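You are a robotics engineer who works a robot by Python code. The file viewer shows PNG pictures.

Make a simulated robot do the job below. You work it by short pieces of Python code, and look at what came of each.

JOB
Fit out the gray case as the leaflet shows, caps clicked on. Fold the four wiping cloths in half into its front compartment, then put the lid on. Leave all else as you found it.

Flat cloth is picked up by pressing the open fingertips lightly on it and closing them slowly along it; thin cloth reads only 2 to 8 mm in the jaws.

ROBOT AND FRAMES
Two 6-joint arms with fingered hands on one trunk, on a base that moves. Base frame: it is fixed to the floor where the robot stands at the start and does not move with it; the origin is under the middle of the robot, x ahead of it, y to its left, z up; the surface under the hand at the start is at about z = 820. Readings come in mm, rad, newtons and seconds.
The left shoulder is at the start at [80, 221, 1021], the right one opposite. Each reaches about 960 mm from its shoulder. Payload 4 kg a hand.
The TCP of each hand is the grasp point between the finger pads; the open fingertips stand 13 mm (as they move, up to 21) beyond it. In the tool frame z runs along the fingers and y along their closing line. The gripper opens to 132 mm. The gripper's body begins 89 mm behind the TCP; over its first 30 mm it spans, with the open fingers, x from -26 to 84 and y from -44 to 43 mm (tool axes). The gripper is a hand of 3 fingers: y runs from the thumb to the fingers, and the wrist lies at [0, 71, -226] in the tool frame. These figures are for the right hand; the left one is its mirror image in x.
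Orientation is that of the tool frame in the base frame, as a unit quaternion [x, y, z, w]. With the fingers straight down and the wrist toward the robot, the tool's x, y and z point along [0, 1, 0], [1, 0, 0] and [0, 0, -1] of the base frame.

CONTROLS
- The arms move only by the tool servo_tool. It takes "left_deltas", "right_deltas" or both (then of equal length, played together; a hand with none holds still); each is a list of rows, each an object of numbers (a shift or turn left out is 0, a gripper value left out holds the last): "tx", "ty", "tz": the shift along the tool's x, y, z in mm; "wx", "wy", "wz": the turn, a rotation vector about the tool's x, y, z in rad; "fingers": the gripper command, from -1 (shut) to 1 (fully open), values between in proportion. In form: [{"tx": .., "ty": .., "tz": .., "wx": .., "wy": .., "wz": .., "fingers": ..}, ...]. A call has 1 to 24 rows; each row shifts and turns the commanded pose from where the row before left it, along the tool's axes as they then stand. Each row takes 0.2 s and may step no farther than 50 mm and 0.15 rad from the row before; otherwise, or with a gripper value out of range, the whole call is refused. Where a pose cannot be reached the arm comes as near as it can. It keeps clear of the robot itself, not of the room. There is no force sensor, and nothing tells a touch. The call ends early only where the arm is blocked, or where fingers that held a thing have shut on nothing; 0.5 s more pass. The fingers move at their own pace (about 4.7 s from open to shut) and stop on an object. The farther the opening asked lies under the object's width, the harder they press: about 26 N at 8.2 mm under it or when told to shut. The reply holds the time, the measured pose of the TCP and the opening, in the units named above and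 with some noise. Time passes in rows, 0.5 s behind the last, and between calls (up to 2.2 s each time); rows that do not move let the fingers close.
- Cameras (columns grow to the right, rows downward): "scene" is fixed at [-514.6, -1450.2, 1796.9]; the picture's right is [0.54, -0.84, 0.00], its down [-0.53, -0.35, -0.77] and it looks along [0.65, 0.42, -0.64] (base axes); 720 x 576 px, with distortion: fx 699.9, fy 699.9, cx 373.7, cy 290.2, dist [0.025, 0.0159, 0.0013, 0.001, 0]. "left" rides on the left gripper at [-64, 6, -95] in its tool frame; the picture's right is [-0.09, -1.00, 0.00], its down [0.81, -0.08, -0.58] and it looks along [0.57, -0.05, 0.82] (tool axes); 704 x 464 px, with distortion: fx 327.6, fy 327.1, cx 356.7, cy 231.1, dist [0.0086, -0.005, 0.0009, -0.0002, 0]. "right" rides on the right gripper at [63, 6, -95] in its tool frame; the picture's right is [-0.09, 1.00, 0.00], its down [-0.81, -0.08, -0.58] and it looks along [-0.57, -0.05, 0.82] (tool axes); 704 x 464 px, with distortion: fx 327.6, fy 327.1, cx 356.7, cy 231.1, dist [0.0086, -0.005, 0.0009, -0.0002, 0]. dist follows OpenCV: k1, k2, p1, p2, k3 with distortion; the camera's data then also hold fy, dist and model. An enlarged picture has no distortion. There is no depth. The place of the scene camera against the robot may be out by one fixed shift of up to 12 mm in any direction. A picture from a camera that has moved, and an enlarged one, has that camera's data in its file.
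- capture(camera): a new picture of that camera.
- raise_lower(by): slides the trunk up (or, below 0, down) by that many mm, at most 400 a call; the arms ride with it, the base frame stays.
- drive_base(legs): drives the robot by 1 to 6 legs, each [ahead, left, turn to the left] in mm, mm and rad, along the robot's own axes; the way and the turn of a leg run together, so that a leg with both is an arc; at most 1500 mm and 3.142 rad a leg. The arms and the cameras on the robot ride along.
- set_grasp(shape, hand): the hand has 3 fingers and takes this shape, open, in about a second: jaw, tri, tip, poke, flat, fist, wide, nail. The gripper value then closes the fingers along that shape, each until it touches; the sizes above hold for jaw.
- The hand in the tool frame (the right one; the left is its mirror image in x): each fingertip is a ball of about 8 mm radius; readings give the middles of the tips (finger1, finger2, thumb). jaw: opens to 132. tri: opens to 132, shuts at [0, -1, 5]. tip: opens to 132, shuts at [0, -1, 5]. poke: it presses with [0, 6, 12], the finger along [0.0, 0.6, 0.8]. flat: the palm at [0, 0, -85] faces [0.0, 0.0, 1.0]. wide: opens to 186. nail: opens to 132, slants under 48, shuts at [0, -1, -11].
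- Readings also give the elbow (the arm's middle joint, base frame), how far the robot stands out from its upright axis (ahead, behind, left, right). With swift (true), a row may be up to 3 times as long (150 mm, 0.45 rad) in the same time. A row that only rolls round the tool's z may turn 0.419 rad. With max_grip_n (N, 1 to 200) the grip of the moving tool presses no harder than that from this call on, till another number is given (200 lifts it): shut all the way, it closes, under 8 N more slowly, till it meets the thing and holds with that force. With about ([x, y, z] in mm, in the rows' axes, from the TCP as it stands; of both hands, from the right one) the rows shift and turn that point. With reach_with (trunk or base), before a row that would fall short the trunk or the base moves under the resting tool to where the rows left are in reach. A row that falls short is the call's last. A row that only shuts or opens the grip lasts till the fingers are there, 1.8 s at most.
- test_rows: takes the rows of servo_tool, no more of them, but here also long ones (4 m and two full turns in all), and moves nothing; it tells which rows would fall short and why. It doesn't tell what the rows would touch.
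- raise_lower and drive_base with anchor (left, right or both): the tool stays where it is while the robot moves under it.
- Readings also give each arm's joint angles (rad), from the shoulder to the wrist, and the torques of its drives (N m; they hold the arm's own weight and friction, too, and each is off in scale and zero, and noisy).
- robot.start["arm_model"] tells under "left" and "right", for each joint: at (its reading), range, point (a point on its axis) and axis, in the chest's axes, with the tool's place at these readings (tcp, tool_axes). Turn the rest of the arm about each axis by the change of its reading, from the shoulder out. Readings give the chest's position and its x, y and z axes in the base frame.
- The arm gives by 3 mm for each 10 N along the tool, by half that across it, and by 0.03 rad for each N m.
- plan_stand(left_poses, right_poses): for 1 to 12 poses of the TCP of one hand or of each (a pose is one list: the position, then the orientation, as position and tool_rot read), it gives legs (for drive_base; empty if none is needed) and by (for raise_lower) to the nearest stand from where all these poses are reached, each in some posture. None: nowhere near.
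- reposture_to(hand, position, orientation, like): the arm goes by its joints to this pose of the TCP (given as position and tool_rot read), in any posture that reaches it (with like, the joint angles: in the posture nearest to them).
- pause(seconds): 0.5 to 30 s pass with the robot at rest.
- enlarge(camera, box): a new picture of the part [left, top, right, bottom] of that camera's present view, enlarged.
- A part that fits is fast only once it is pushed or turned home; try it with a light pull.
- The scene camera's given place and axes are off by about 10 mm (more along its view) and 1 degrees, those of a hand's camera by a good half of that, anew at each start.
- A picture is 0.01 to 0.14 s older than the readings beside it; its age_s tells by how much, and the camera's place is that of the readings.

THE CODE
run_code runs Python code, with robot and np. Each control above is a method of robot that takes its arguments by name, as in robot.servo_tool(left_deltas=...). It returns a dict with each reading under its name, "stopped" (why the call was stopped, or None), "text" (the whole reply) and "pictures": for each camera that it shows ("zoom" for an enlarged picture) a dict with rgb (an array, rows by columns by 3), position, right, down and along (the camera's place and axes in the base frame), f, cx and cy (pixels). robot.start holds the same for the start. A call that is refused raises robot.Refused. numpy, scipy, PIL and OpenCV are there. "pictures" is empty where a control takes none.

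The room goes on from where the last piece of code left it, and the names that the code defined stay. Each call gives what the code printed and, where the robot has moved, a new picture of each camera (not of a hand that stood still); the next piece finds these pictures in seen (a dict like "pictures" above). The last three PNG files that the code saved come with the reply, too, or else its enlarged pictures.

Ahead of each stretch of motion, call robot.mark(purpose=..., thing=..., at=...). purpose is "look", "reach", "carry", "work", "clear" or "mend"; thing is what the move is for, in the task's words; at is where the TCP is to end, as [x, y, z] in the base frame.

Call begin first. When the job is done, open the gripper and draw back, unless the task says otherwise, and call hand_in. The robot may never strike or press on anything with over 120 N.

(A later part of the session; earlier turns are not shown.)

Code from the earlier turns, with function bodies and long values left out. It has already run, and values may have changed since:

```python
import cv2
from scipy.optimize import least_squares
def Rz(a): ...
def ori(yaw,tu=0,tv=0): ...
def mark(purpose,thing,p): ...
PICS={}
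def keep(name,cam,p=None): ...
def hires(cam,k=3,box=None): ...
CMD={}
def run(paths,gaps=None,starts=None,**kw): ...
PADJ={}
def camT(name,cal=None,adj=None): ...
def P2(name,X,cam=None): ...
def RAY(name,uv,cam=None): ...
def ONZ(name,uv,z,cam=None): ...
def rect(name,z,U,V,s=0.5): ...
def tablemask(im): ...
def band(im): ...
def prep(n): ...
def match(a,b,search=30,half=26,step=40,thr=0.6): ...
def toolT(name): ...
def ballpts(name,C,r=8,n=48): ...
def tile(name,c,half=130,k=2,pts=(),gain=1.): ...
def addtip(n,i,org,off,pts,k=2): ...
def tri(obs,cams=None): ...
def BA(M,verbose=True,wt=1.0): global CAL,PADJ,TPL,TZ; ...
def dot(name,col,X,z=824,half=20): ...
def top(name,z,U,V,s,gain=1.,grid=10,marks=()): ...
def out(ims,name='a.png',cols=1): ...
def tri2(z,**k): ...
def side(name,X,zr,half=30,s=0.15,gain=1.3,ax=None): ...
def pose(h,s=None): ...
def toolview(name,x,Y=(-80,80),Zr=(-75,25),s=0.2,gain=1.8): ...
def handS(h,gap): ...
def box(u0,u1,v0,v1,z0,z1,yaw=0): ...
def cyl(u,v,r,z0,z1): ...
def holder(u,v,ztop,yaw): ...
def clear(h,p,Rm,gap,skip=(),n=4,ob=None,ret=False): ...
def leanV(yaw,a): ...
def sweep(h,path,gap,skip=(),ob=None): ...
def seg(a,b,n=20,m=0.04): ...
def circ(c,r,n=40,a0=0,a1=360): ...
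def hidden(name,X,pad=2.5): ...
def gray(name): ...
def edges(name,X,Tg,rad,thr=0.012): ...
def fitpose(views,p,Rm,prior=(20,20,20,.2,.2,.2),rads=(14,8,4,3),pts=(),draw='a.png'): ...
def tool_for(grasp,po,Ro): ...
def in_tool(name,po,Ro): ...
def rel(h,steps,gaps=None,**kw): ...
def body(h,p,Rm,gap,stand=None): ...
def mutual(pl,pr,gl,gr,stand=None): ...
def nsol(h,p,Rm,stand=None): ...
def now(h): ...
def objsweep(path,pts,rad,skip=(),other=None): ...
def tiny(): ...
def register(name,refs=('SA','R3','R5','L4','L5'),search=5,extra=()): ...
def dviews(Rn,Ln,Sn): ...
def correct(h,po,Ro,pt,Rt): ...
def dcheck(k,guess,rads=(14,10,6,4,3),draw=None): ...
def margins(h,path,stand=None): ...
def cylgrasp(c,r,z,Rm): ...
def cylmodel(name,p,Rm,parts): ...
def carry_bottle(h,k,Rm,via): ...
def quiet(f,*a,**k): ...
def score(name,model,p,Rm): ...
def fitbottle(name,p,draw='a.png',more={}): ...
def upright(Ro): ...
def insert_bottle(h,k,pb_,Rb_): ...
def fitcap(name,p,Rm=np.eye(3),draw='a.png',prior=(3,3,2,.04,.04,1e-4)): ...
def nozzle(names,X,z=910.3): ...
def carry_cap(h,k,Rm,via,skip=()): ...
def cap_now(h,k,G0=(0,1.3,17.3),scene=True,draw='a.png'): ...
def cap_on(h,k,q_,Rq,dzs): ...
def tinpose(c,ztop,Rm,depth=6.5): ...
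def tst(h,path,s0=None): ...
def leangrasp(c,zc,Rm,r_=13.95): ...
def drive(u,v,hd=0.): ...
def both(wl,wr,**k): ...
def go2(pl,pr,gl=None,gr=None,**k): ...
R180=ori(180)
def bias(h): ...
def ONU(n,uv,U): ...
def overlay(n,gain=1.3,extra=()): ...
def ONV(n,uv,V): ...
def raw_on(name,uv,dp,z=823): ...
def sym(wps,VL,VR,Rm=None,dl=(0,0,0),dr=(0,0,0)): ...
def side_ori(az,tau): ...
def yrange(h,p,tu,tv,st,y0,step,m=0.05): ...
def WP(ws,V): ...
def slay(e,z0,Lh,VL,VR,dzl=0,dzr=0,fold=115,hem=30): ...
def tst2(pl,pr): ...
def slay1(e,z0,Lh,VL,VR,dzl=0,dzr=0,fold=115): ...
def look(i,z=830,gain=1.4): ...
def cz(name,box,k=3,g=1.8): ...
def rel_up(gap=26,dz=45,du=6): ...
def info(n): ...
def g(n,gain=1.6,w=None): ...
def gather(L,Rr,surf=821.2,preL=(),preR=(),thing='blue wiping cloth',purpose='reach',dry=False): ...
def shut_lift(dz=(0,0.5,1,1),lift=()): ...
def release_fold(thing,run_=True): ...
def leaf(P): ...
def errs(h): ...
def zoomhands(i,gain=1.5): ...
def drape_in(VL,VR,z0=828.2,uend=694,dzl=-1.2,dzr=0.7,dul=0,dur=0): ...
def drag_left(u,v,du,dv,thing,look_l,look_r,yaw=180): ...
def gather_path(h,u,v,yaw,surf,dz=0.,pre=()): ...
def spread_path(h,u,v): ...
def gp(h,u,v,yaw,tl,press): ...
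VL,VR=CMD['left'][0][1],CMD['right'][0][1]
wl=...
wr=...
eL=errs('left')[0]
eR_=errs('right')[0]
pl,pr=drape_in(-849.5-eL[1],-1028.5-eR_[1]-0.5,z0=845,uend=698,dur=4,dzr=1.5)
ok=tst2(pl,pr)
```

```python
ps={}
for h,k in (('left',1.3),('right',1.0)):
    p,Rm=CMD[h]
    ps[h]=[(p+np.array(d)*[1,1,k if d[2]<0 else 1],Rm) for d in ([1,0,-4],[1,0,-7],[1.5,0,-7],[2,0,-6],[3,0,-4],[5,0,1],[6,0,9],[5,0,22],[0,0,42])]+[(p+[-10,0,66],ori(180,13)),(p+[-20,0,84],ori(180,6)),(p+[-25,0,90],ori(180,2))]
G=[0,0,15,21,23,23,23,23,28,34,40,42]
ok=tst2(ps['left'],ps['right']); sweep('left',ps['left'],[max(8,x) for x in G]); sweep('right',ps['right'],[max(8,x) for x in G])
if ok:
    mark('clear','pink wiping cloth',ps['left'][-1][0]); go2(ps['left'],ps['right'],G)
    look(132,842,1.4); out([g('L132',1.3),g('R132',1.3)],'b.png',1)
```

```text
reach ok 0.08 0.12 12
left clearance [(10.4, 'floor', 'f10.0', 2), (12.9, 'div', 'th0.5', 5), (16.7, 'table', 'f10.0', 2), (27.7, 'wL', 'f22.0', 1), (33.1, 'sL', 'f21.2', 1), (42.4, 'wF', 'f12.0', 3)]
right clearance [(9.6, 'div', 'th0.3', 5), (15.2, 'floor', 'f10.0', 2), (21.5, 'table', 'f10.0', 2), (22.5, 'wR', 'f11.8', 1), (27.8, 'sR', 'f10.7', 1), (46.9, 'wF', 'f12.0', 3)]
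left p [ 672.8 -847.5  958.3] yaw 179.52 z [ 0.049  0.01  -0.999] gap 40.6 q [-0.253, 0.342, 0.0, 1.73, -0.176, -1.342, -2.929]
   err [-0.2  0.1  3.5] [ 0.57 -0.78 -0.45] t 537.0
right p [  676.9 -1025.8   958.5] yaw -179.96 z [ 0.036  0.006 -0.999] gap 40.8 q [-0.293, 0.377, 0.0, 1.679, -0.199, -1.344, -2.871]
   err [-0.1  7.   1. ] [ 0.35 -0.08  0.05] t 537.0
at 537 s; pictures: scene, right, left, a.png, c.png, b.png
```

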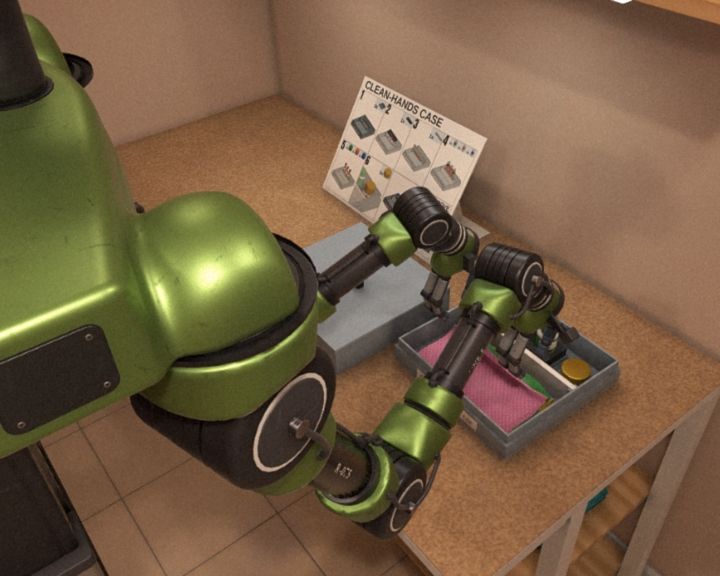

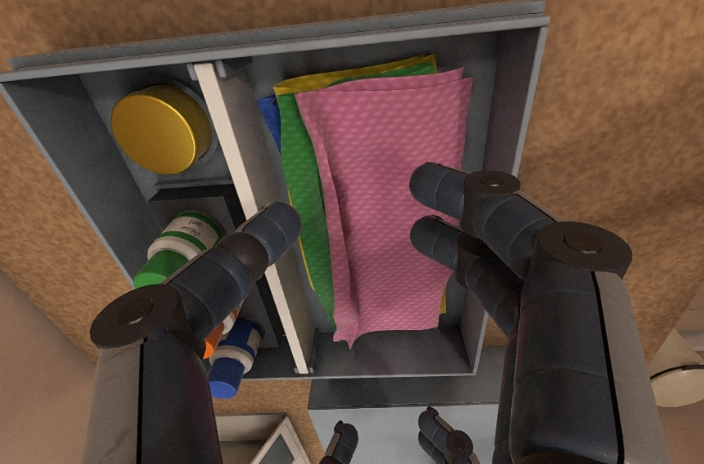

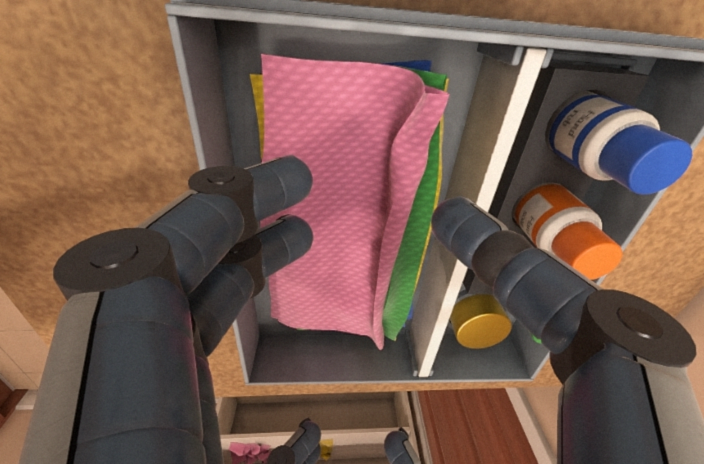

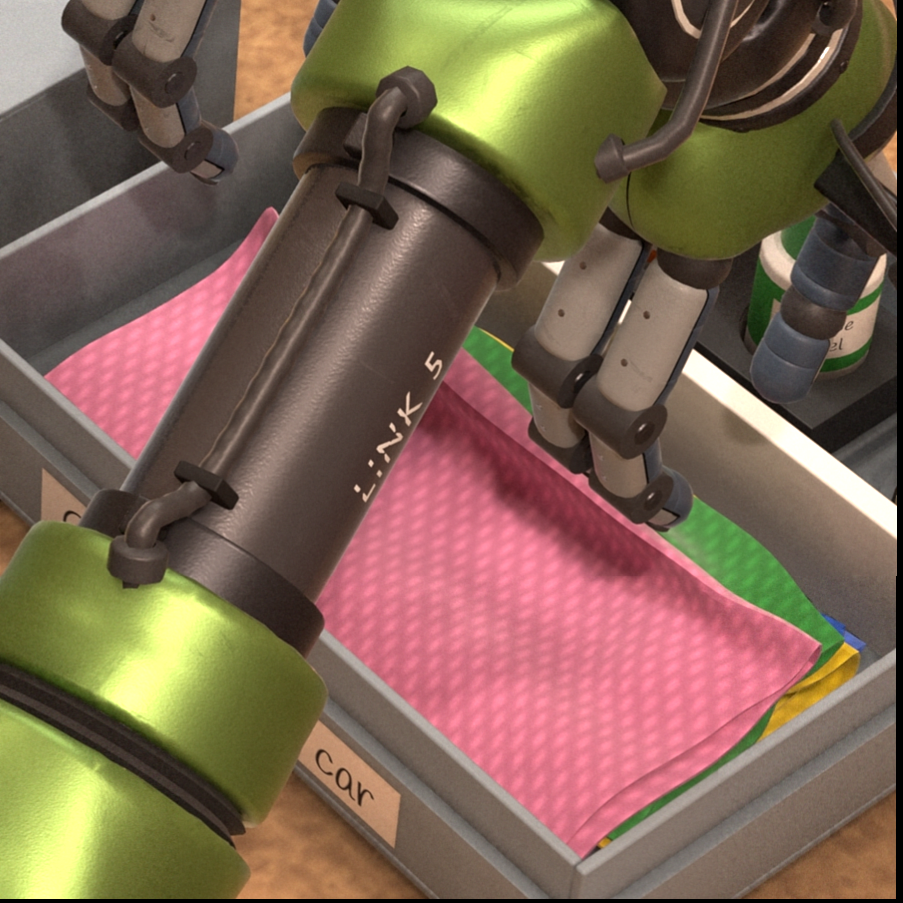

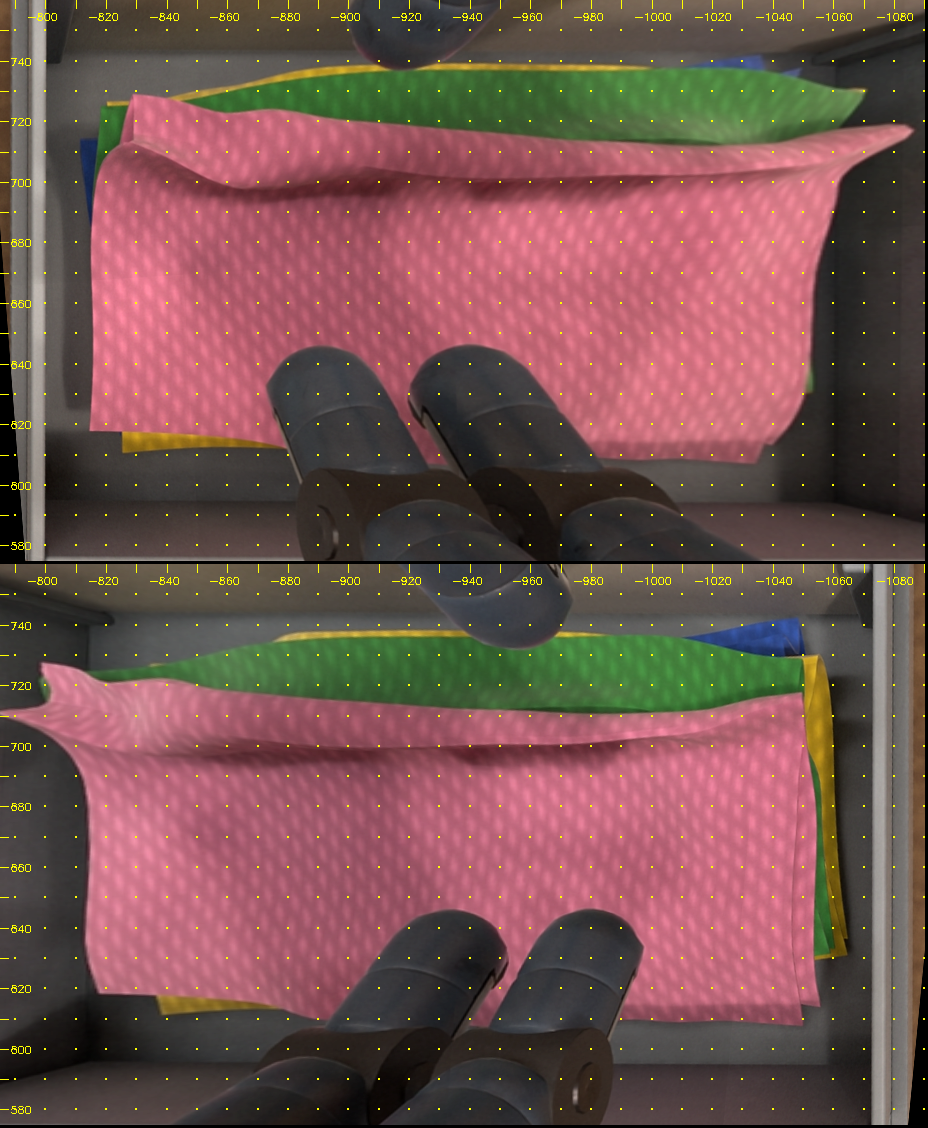

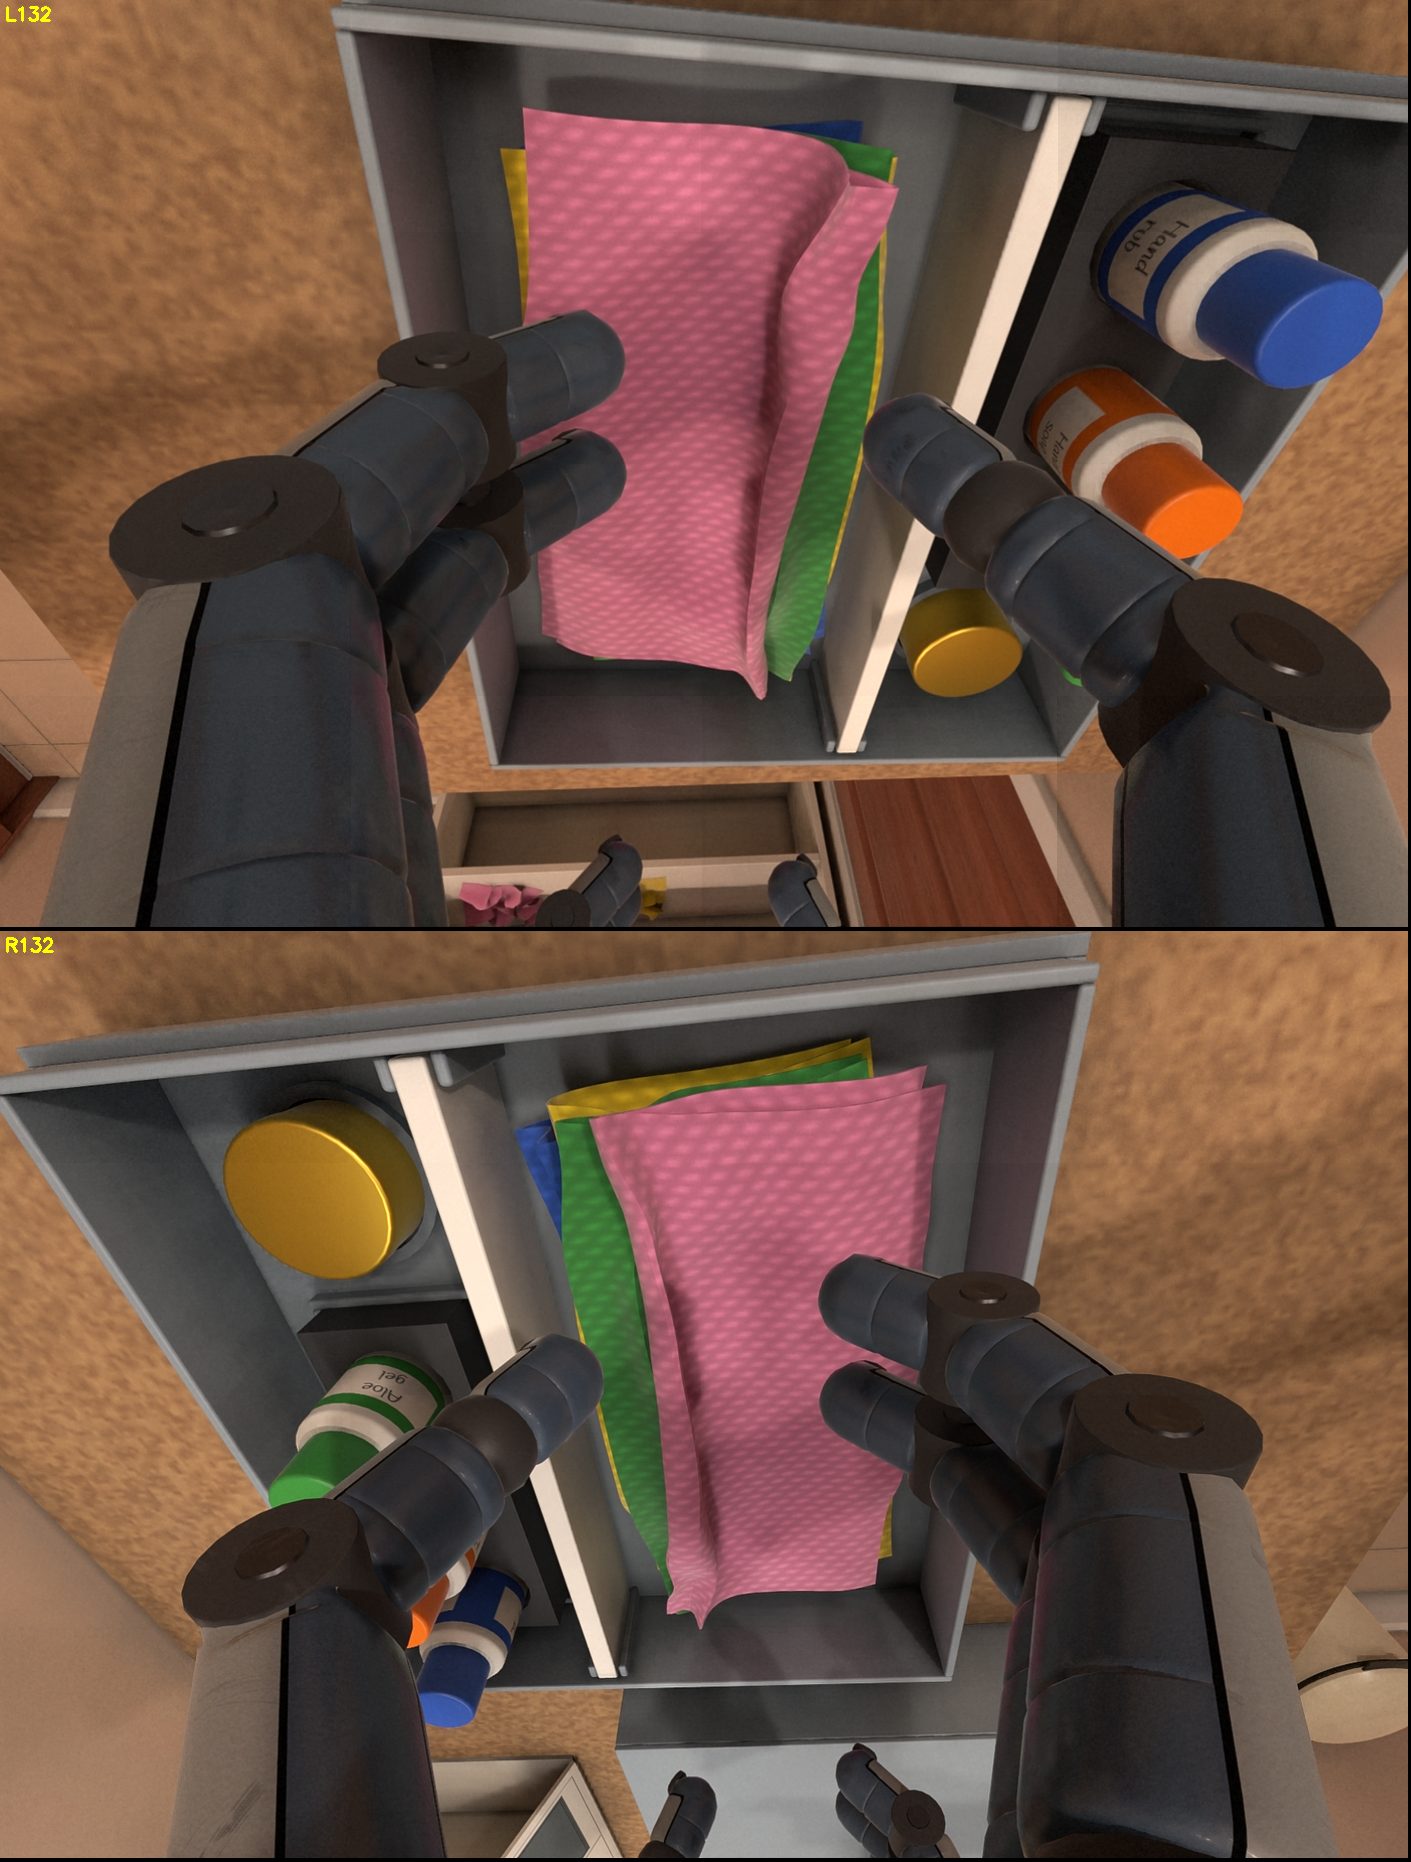

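```python
r=robot.capture(camera='scene')
from PIL import Image
im=np.asarray(r['pictures']['scene']['rgb'])
Image.fromarray(cv2.resize(im,None,fx=1.6,fy=1.6,interpolation=cv2.INTER_CUBIC)).save('s.png')
z=robot.enlarge(camera='scene',box=[240,200,470,384])
Image.fromarray(np.asarray(z['pictures']['zoom']['rgb'])).save('z.png')
print(np.asarray(z['pictures']['zoom']['rgb']).shape)
```

```text
(579, 720, 3)
at 537 s; pictures: s.png, z.png
```

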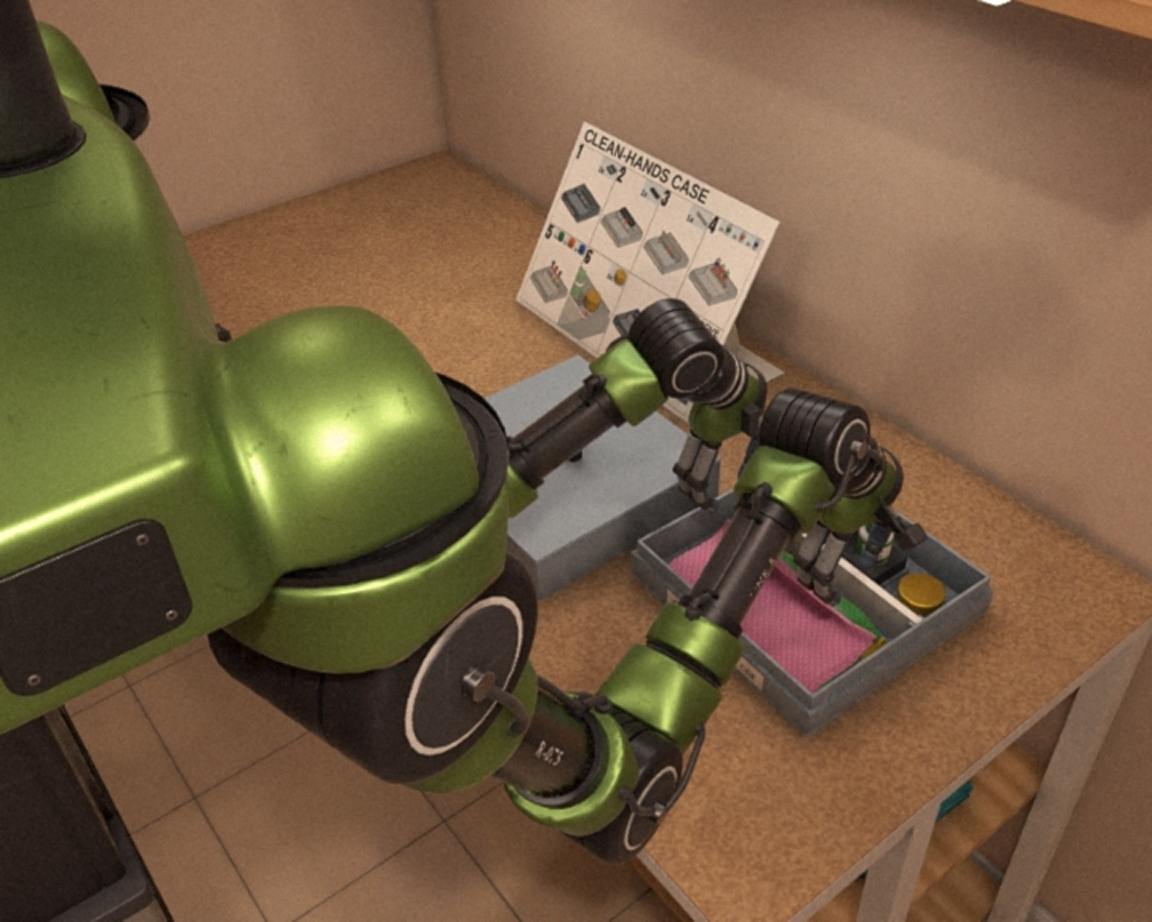

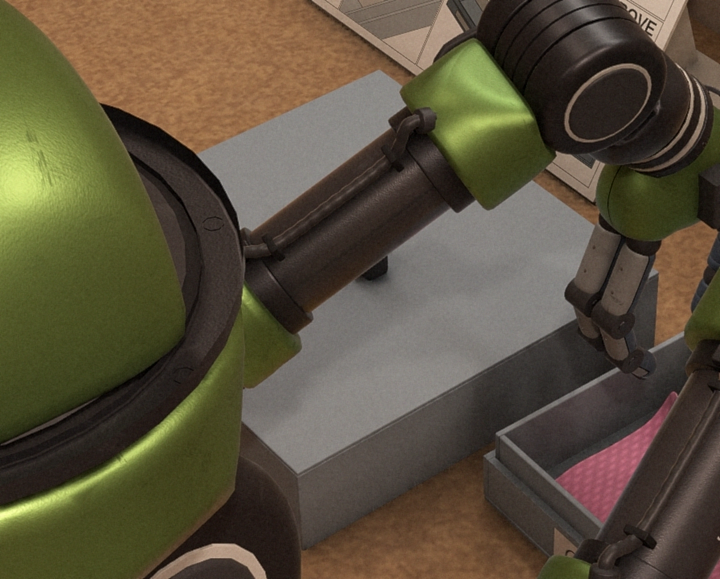

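```python
cand=[]
for n,e in PICS.items():
    try:
        im=np.asarray(e['pic']['rgb']); H,W=im.shape[:2]
        u=P2(n,np.array([[612,-601,912.],[612,-641,912],[612,-561,912]]))
        if ((u[:,0]>0)&(u[:,0]<W)&(u[:,1]>0)&(u[:,1]<H)).all():
            t,_=camT(n); cand.append((n,W,H,np.round(t).tolist(),int(np.linalg.norm(t-[612,-601,912]))))
    except Exception as ex: pass
for c in cand: print(c)
```

```text
('R0', 704, 464, [313.0, -186.0, 1166.0], 571)
('R1', 704, 464, [314.0, -187.0, 1535.0], 805)
('R3', 2112, 1392, [423.0, -1154.0, 1093.0], 611)
('SA', 1920, 1480, [1.0, -1534.0, 1801.0], 1426)
('R12', 2112, 1392, [665.0, -1139.0, 1049.0], 557)
('R16', 2112, 1392, [665.0, -1139.0, 1049.0], 557)
('R51', 1408, 928, [600.0, -1110.0, 1169.0], 570)
('R77', 1408, 928, [633.0, -1165.0, 957.0], 566)
('R78', 690, 1152, [633.0, -1165.0, 957.0], 566)
('R80', 1408, 928, [616.0, -1099.0, 1121.0], 539)
('R84', 1408, 928, [617.0, -1095.0, 1158.0], 551)
('R92', 1408, 928, [637.0, -1090.0, 1135.0], 537)
('R98', 1408, 928, [463.0, -1085.0, 1112.0], 544)
at 537 s; pictures: none, as the robot has not moved
```

```python
ims=[]
for n in ['R0','R3','SA','R12','R51','R77','R80','R84','R98']:
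    im=np.asarray(PICS[n]['pic']['rgb']); u=P2(n,np.array([612,-601,900.])); f=PICS[n]['pic']['f']; t,_=camT(n); hw=int(f*90/np.linalg.norm(t-[612,-601,900]))
    c=cv2.getRectSubPix(im.astype(np.uint8),(2*hw,2*hw),(float(u[0]),float(u[1])))
    c=cv2.resize(np.clip(c*1.7,0,255).astype(np.uint8),(400,400),interpolation=cv2.INTER_CUBIC); cv2.putText(c,n,(5,20),0,0.6,(255,255,0),2); ims.append(c)
out(ims,'a.png',3)
out([g('SA',1.4,1400)],'b.png')
```

```text
at 537 s; pictures: a.png, b.png
```

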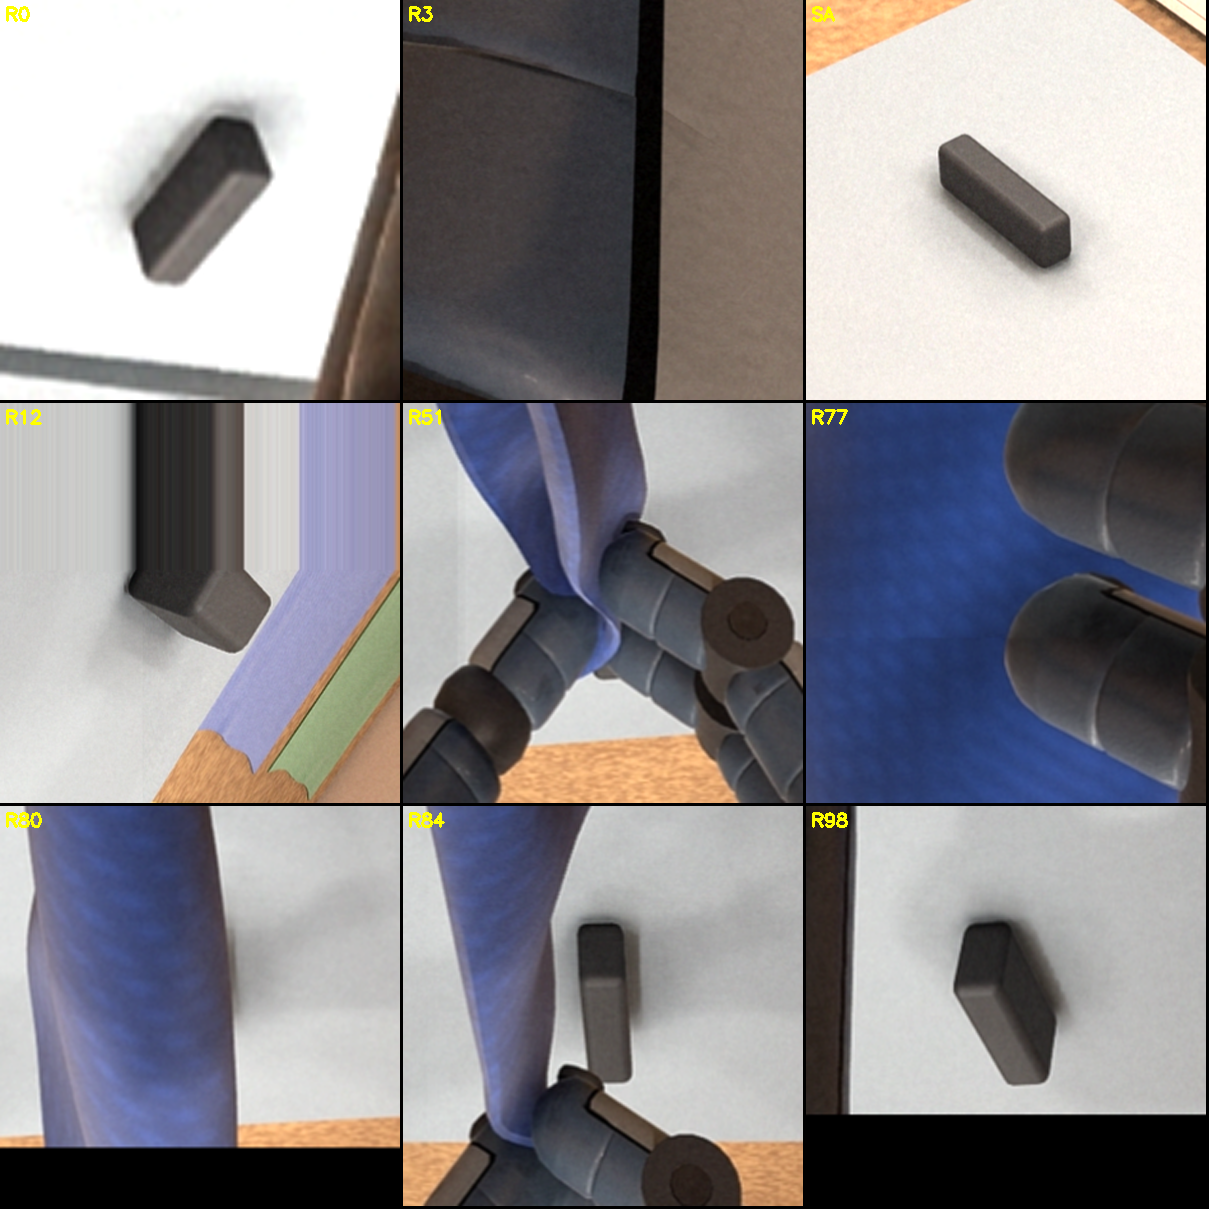

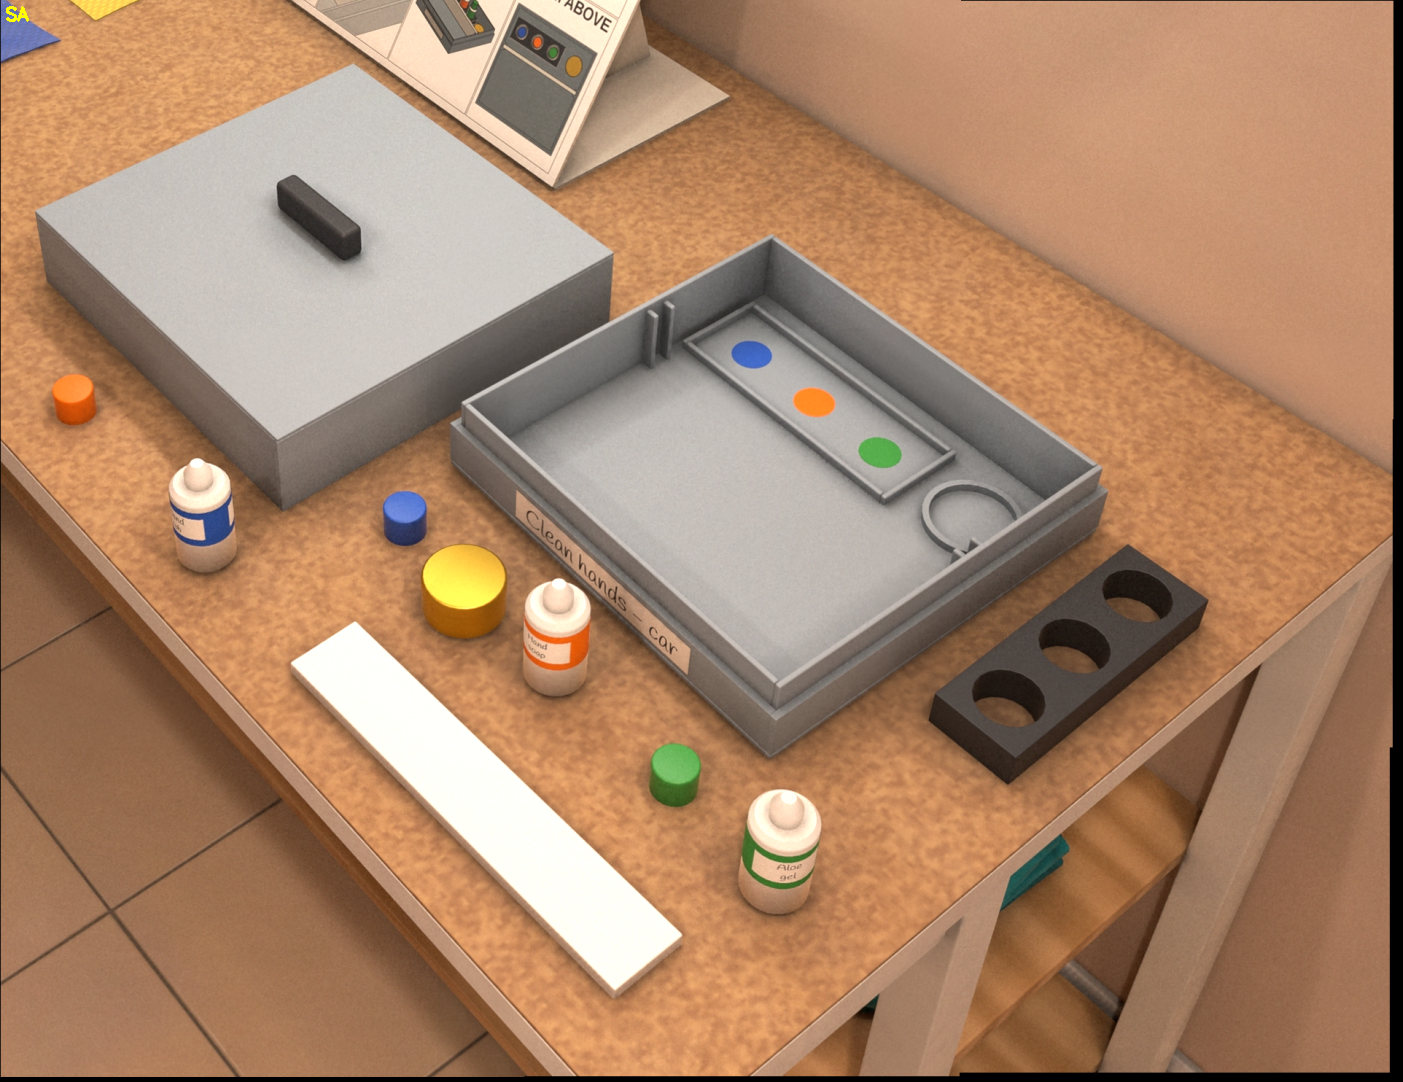

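```python
print(list(PADJ.keys()))
def boxedges(c,yaw,w,z0,z1):
    A=Rz(yaw); cs=np.array([[-1,-1],[1,-1],[1,1],[-1,1]])*np.array(w)/2
    T=[np.array([c[0],c[1],z1])+A@np.array([x,y,0]) for x,y in cs]; B=[np.array([t[0],t[1],z0]) for t in T]
    return T,B
def drawbox(n,im,T,B,col=(255,0,0),k=1):
    for a,b in [(T[i],T[(i+1)%4]) for i in range(4)]+[(B[i],B[(i+1)%4]) for i in range(4)]+[(T[i],B[i]) for i in range(4)]:
        for s in np.linspace(0,1,25):
            q=P2(n,a+(b-a)*s)*k
            if abs(q).max()<5000: cv2.circle(im,(int(q[0]*8),int(q[1]*8)),10,col,-1,cv2.LINE_AA,3)
ims=[]
for n in ['R84','R98','R92','R12','R51','R80']:
    im=g(n,1.5,700); k=700/np.asarray(PICS[n]['pic']['rgb']).shape[1]
    drawbox(n,im,*boxedges((612,-601),np.radians(1.3),(289,297),821.2,887),k=k); ims.append(im)
out(ims,'a.png',2)
```

```text
['L4', 'L5', 'R0', 'R1', 'R2', 'R3', 'R5', 'L10', 'L8', 'L19', 'R19', 'L20', 'R20', 'L21', 'R21', 'L22', 'R22', 'R24', 'R26', 'L29', 'R33', 'R34', 'R35', 'L36', 'L37', 'L40', 'R42', 'R43', 'L45', 'R45']
at 537 s; pictures: a.png
```

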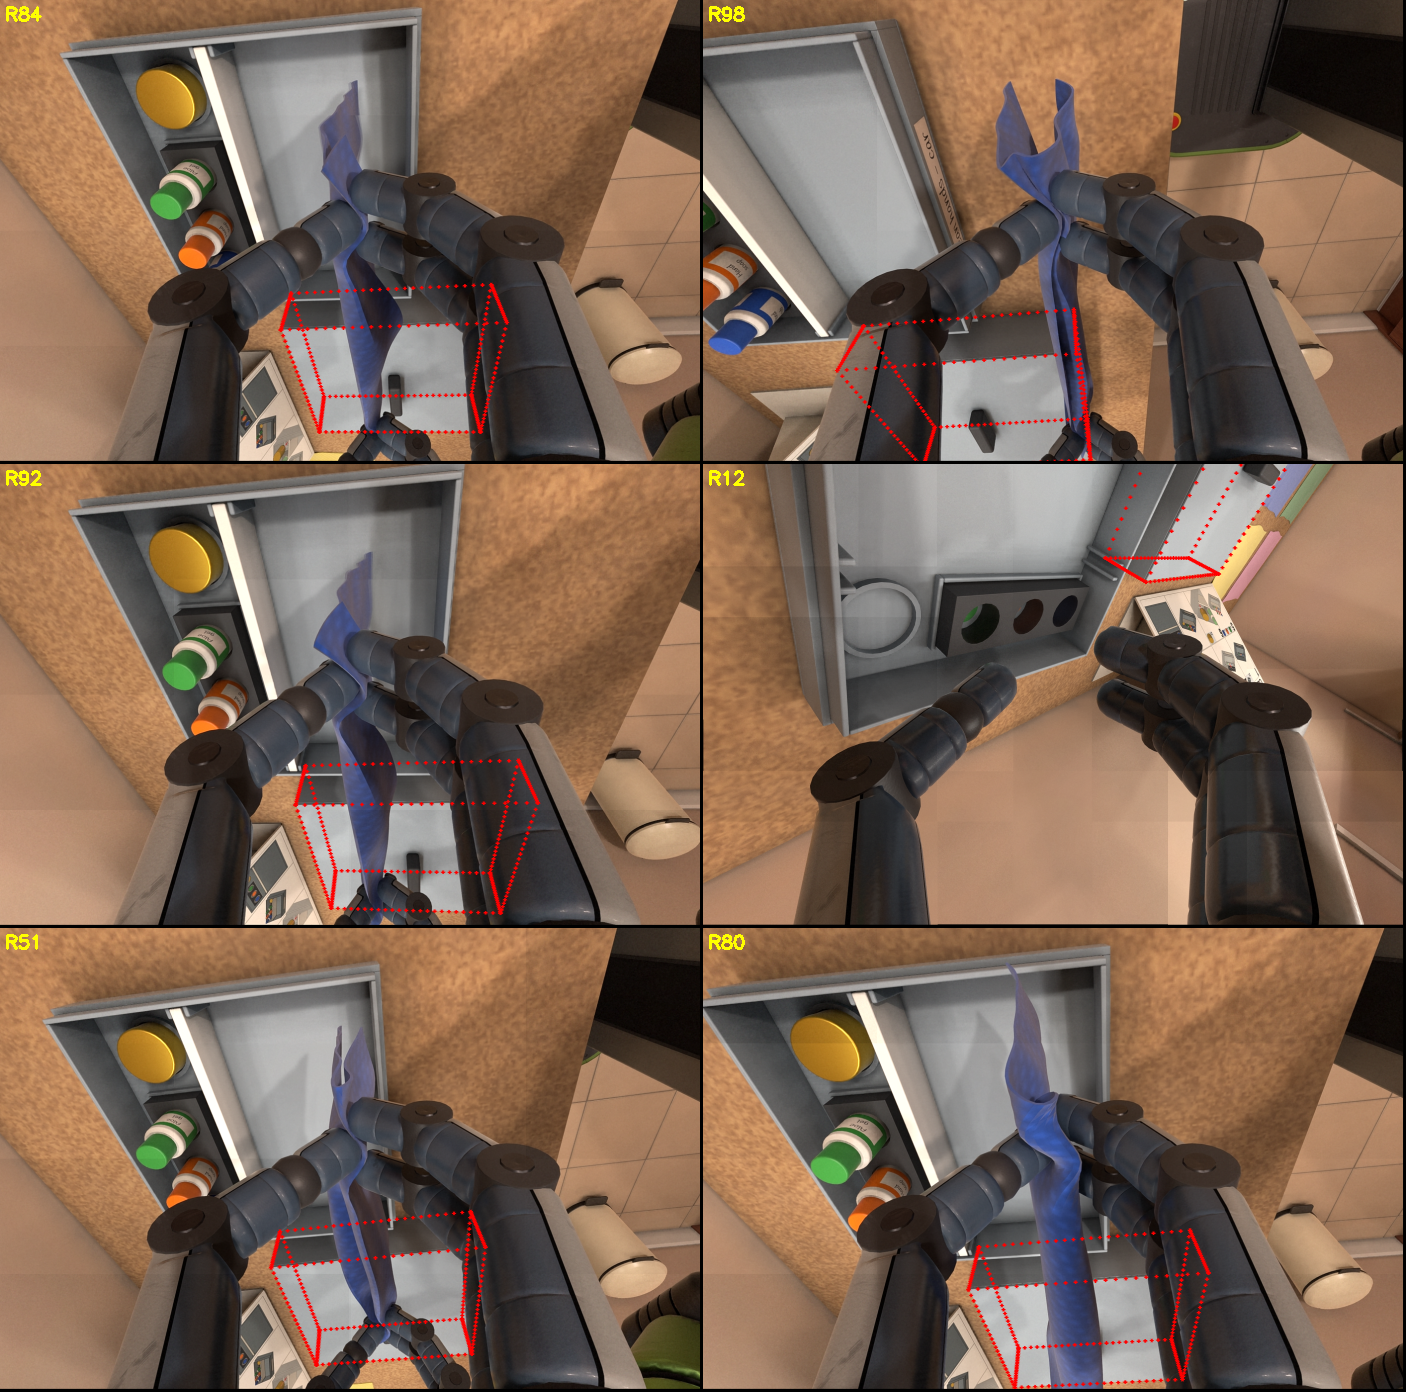

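```python
def seg(a,b,n=30,m=0.06):
    a=np.array(a,float); b=np.array(b,float); d=(b-a)/np.linalg.norm(b-a)
    return np.array([np.r_[a+(b-a)*s,d] for s in np.linspace(m,1-m,n)])
def visedges(cam,T,B,bottom=True,vert=True,n=30):
    """visible edges of a closed upright box as index list"""
    c=np.mean(T,0); es=[]
    vis=[np.dot(cam-(T[i]+T[(i+1)%4])/2,(T[i]+T[(i+1)%4])/2-c)>0 for i in range(4)]
    for i in range(4):
        es.append(('T',i))
        if vis[i] and bottom: es.append(('B',i))
        if vert and (vis[i] or vis[i-1]): es.append(('V',i))
    return es
def emodel(es,T,B,n=30):
    o=[]
    for k,i in es:
        if k=='T': o.append(seg(T[i],T[(i+1)%4],n))
        elif k=='B': o.append(seg(B[i],B[(i+1)%4],n))
        else: o.append(seg(T[i],B[i],max(4,n//4),0.15))
    return np.vstack(o)
def fitpar(mod,x0,prior,names,rads=(8,5,3),draw='a.png',camsd=None,cols=2,w=700):
    x0=np.array(x0,float); prior=np.array(prior,float); nx=len(x0); camsd=camsd or {}
    adjn=[n for n in names if n in camsd]; x=np.r_[x0,np.zeros(6*len(adjn))]; sc=np.array([1,1,1,.001,.001,.001])
    def cam(n,x):
        if n not in adjn: return None
        i=nx+6*adjn.index(n); return camT(n,None,{n:PADJ.get(n,0)+x[i:i+6]*sc})
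    for rad in rads:
        obs={}
        for n in names:
            m=mod(n,x[:nx]); old=PADJ.get(n)
            if n in adjn: i=nx+6*adjn.index(n); PADJ[n]=(0 if old is None else old)+x[i:i+6]*sc
            obs[n]=edges(n,m[:,:3],m[:,3:],rad)
            if n in adjn:
                if old is None: PADJ.pop(n)
                else: PADJ[n]=old
        def f(x):
            r_=[(x[:nx]-x0)/prior]+[x[nx+6*i:nx+6*i+6]/np.array(camsd[n]) for i,n in enumerate(adjn)]
            for n,(u,nr,ok) in obs.items(): r_.append((((P2(n,mod(n,x[:nx])[:,:3],cam(n,x))-u)*nr).sum(1))[ok]*0.6)
            return np.concatenate(r_)
        s=least_squares(f,x,loss='cauchy',f_scale=max(.6,rad/4)); x=s.x
    sd=np.sqrt(np.diag(np.linalg.inv(s.jac.T@s.jac)))
    print('x',x[:nx].round(2),'\nsd',sd[:nx].round(2),'n',len(s.fun),'med',np.median(np.abs(s.fun[len(x):])/0.6).round(2))
    for i,n in enumerate(adjn): print(n,x[nx+6*i:nx+6*i+6].round(2))
    if draw:
        ims=[]
        for n in names:
            u=P2(n,mod(n,x[:nx])[:,:3],cam(n,x)); im=np.clip(np.asarray(PICS[n]['pic']['rgb'])*1.5,0,255).astype(np.uint8); ok=obs[n][2]
            for q,o in zip(u,ok):
                if abs(q).max()<5000: cv2.circle(im,(int(q[0]*8),int(q[1]*8)),16,(255,0,0) if o else (0,128,255),-1,cv2.LINE_AA,3)
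            l,t=np.maximum(u[ok].min(0)-40,0).astype(int); r_,b=(u[ok].max(0)+40).astype(int); im=im[t:b,l:r_]; k=min(w/im.shape[1],w*0.75/im.shape[0],2)
            im=cv2.resize(im,None,fx=k,fy=k,interpolation=cv2.INTER_AREA); cv2.putText(im,n,(5,20),0,0.6,(255,255,0),2); ims.append(im)
        out(ims,draw,cols)
    return x[:nx]
T0,B0=boxedges((612,-601),np.radians(1.3),(289,297),821.2,887)
ES={n:visedges(camT(n)[0],T0,B0,bottom=(n=='SA')) for n in ['SA','R84','R98','R92','R12','R51','R0']}
def lidmod(n,x):
    T,B=boxedges(x[:2],np.radians(x[2]),x[3:5],821.2,x[5]); return emodel(ES[n],T,B)
xl=fitpar(lidmod,[612,-601,1.3,289,297,887],[10,10,3,10,10,10],['SA'],cols=1,w=1200)
xl=fitpar(lidmod,[612,-601,1.3,289,297,887],[10,10,3,10,10,10],['SA','R84','R98','R92','R12','R51'],draw='b.png',camsd={n:[.6,.6,.6,1.2,1.2,1.2] for n in ['R84','R98','R92','R12','R51']})
```

```text
Traceback (most recent call last):
  File "code232", line 57, in <module>
    xl=fitpar(lidmod,[612,-601,1.3,289,297,887],[10,10,3,10,10,10],['SA'],cols=1,w=1200)
  File "code232", line 31, in fitpar
    obs[n]=edges(n,m[:,:3],m[:,3:],rad)
           ~~~~~^^^^^^^^^^^^^^^^^^^^^^^
  File "code33", line 24, in edges
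    G=gray(name); s=np.arange(-rad-1,rad+1.01,0.5); prof=0
  File "code33", line 20, in gray
    if name not in GR: GR[name]=cv2.GaussianBlur(np.log(np.asarray(PICS[name]['pic']['rgb']).astype(np.float32)+12),(0,0),1.0)
                       ~~^^^^^^
TypeError: list indices must be integers or slices, not str
at 537 s; pictures: none, as the robot has not moved
```

```python
GRAYC={}
def gray(name):
    if name not in GRAYC: GRAYC[name]=cv2.GaussianBlur(np.log(np.asarray(PICS[name]['pic']['rgb']).astype(np.float32)+12),(0,0),1.0)
    return GRAYC[name]
xl=fitpar(lidmod,[612,-601,1.3,289,297,887],[10,10,3,10,10,10],['SA'],cols=1,w=1200)
xl=fitpar(lidmod,[612,-601,1.3,289,297,887],[10,10,3,10,10,10],['SA','R84','R98','R92','R12','R51'],draw='b.png',camsd={n:[.6,.6,.6,1.2,1.2,1.2] for n in ['R84','R98','R92','R12','R51']})
```

```text
x [ 611.01 -601.01    1.42  287.92  297.99  887.49] 
sd [0.19 0.28 0.05 0.27 0.33 0.29] n 205 med 0.16
x [ 611.07 -600.93    1.43  287.97  298.04  887.37] 
sd [0.18 0.27 0.04 0.26 0.31 0.27] n 515 med 0.13
R84 [-0.02  0.12 -0.08 -0.36  0.08  0.28]
R98 [ 0.26  0.08 -0.04 -0.13  0.76 -0.23]
R92 [ 0.06  0.12 -0.09 -0.71  0.21  0.1 ]
R12 [ 0.37  0.84  0.09 -0.3  -0.24  0.06]
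R51 [ 0.09  0.11 -0.08 -0.77  0.31  0.17]
at 537 s; pictures: a.png, b.png
```

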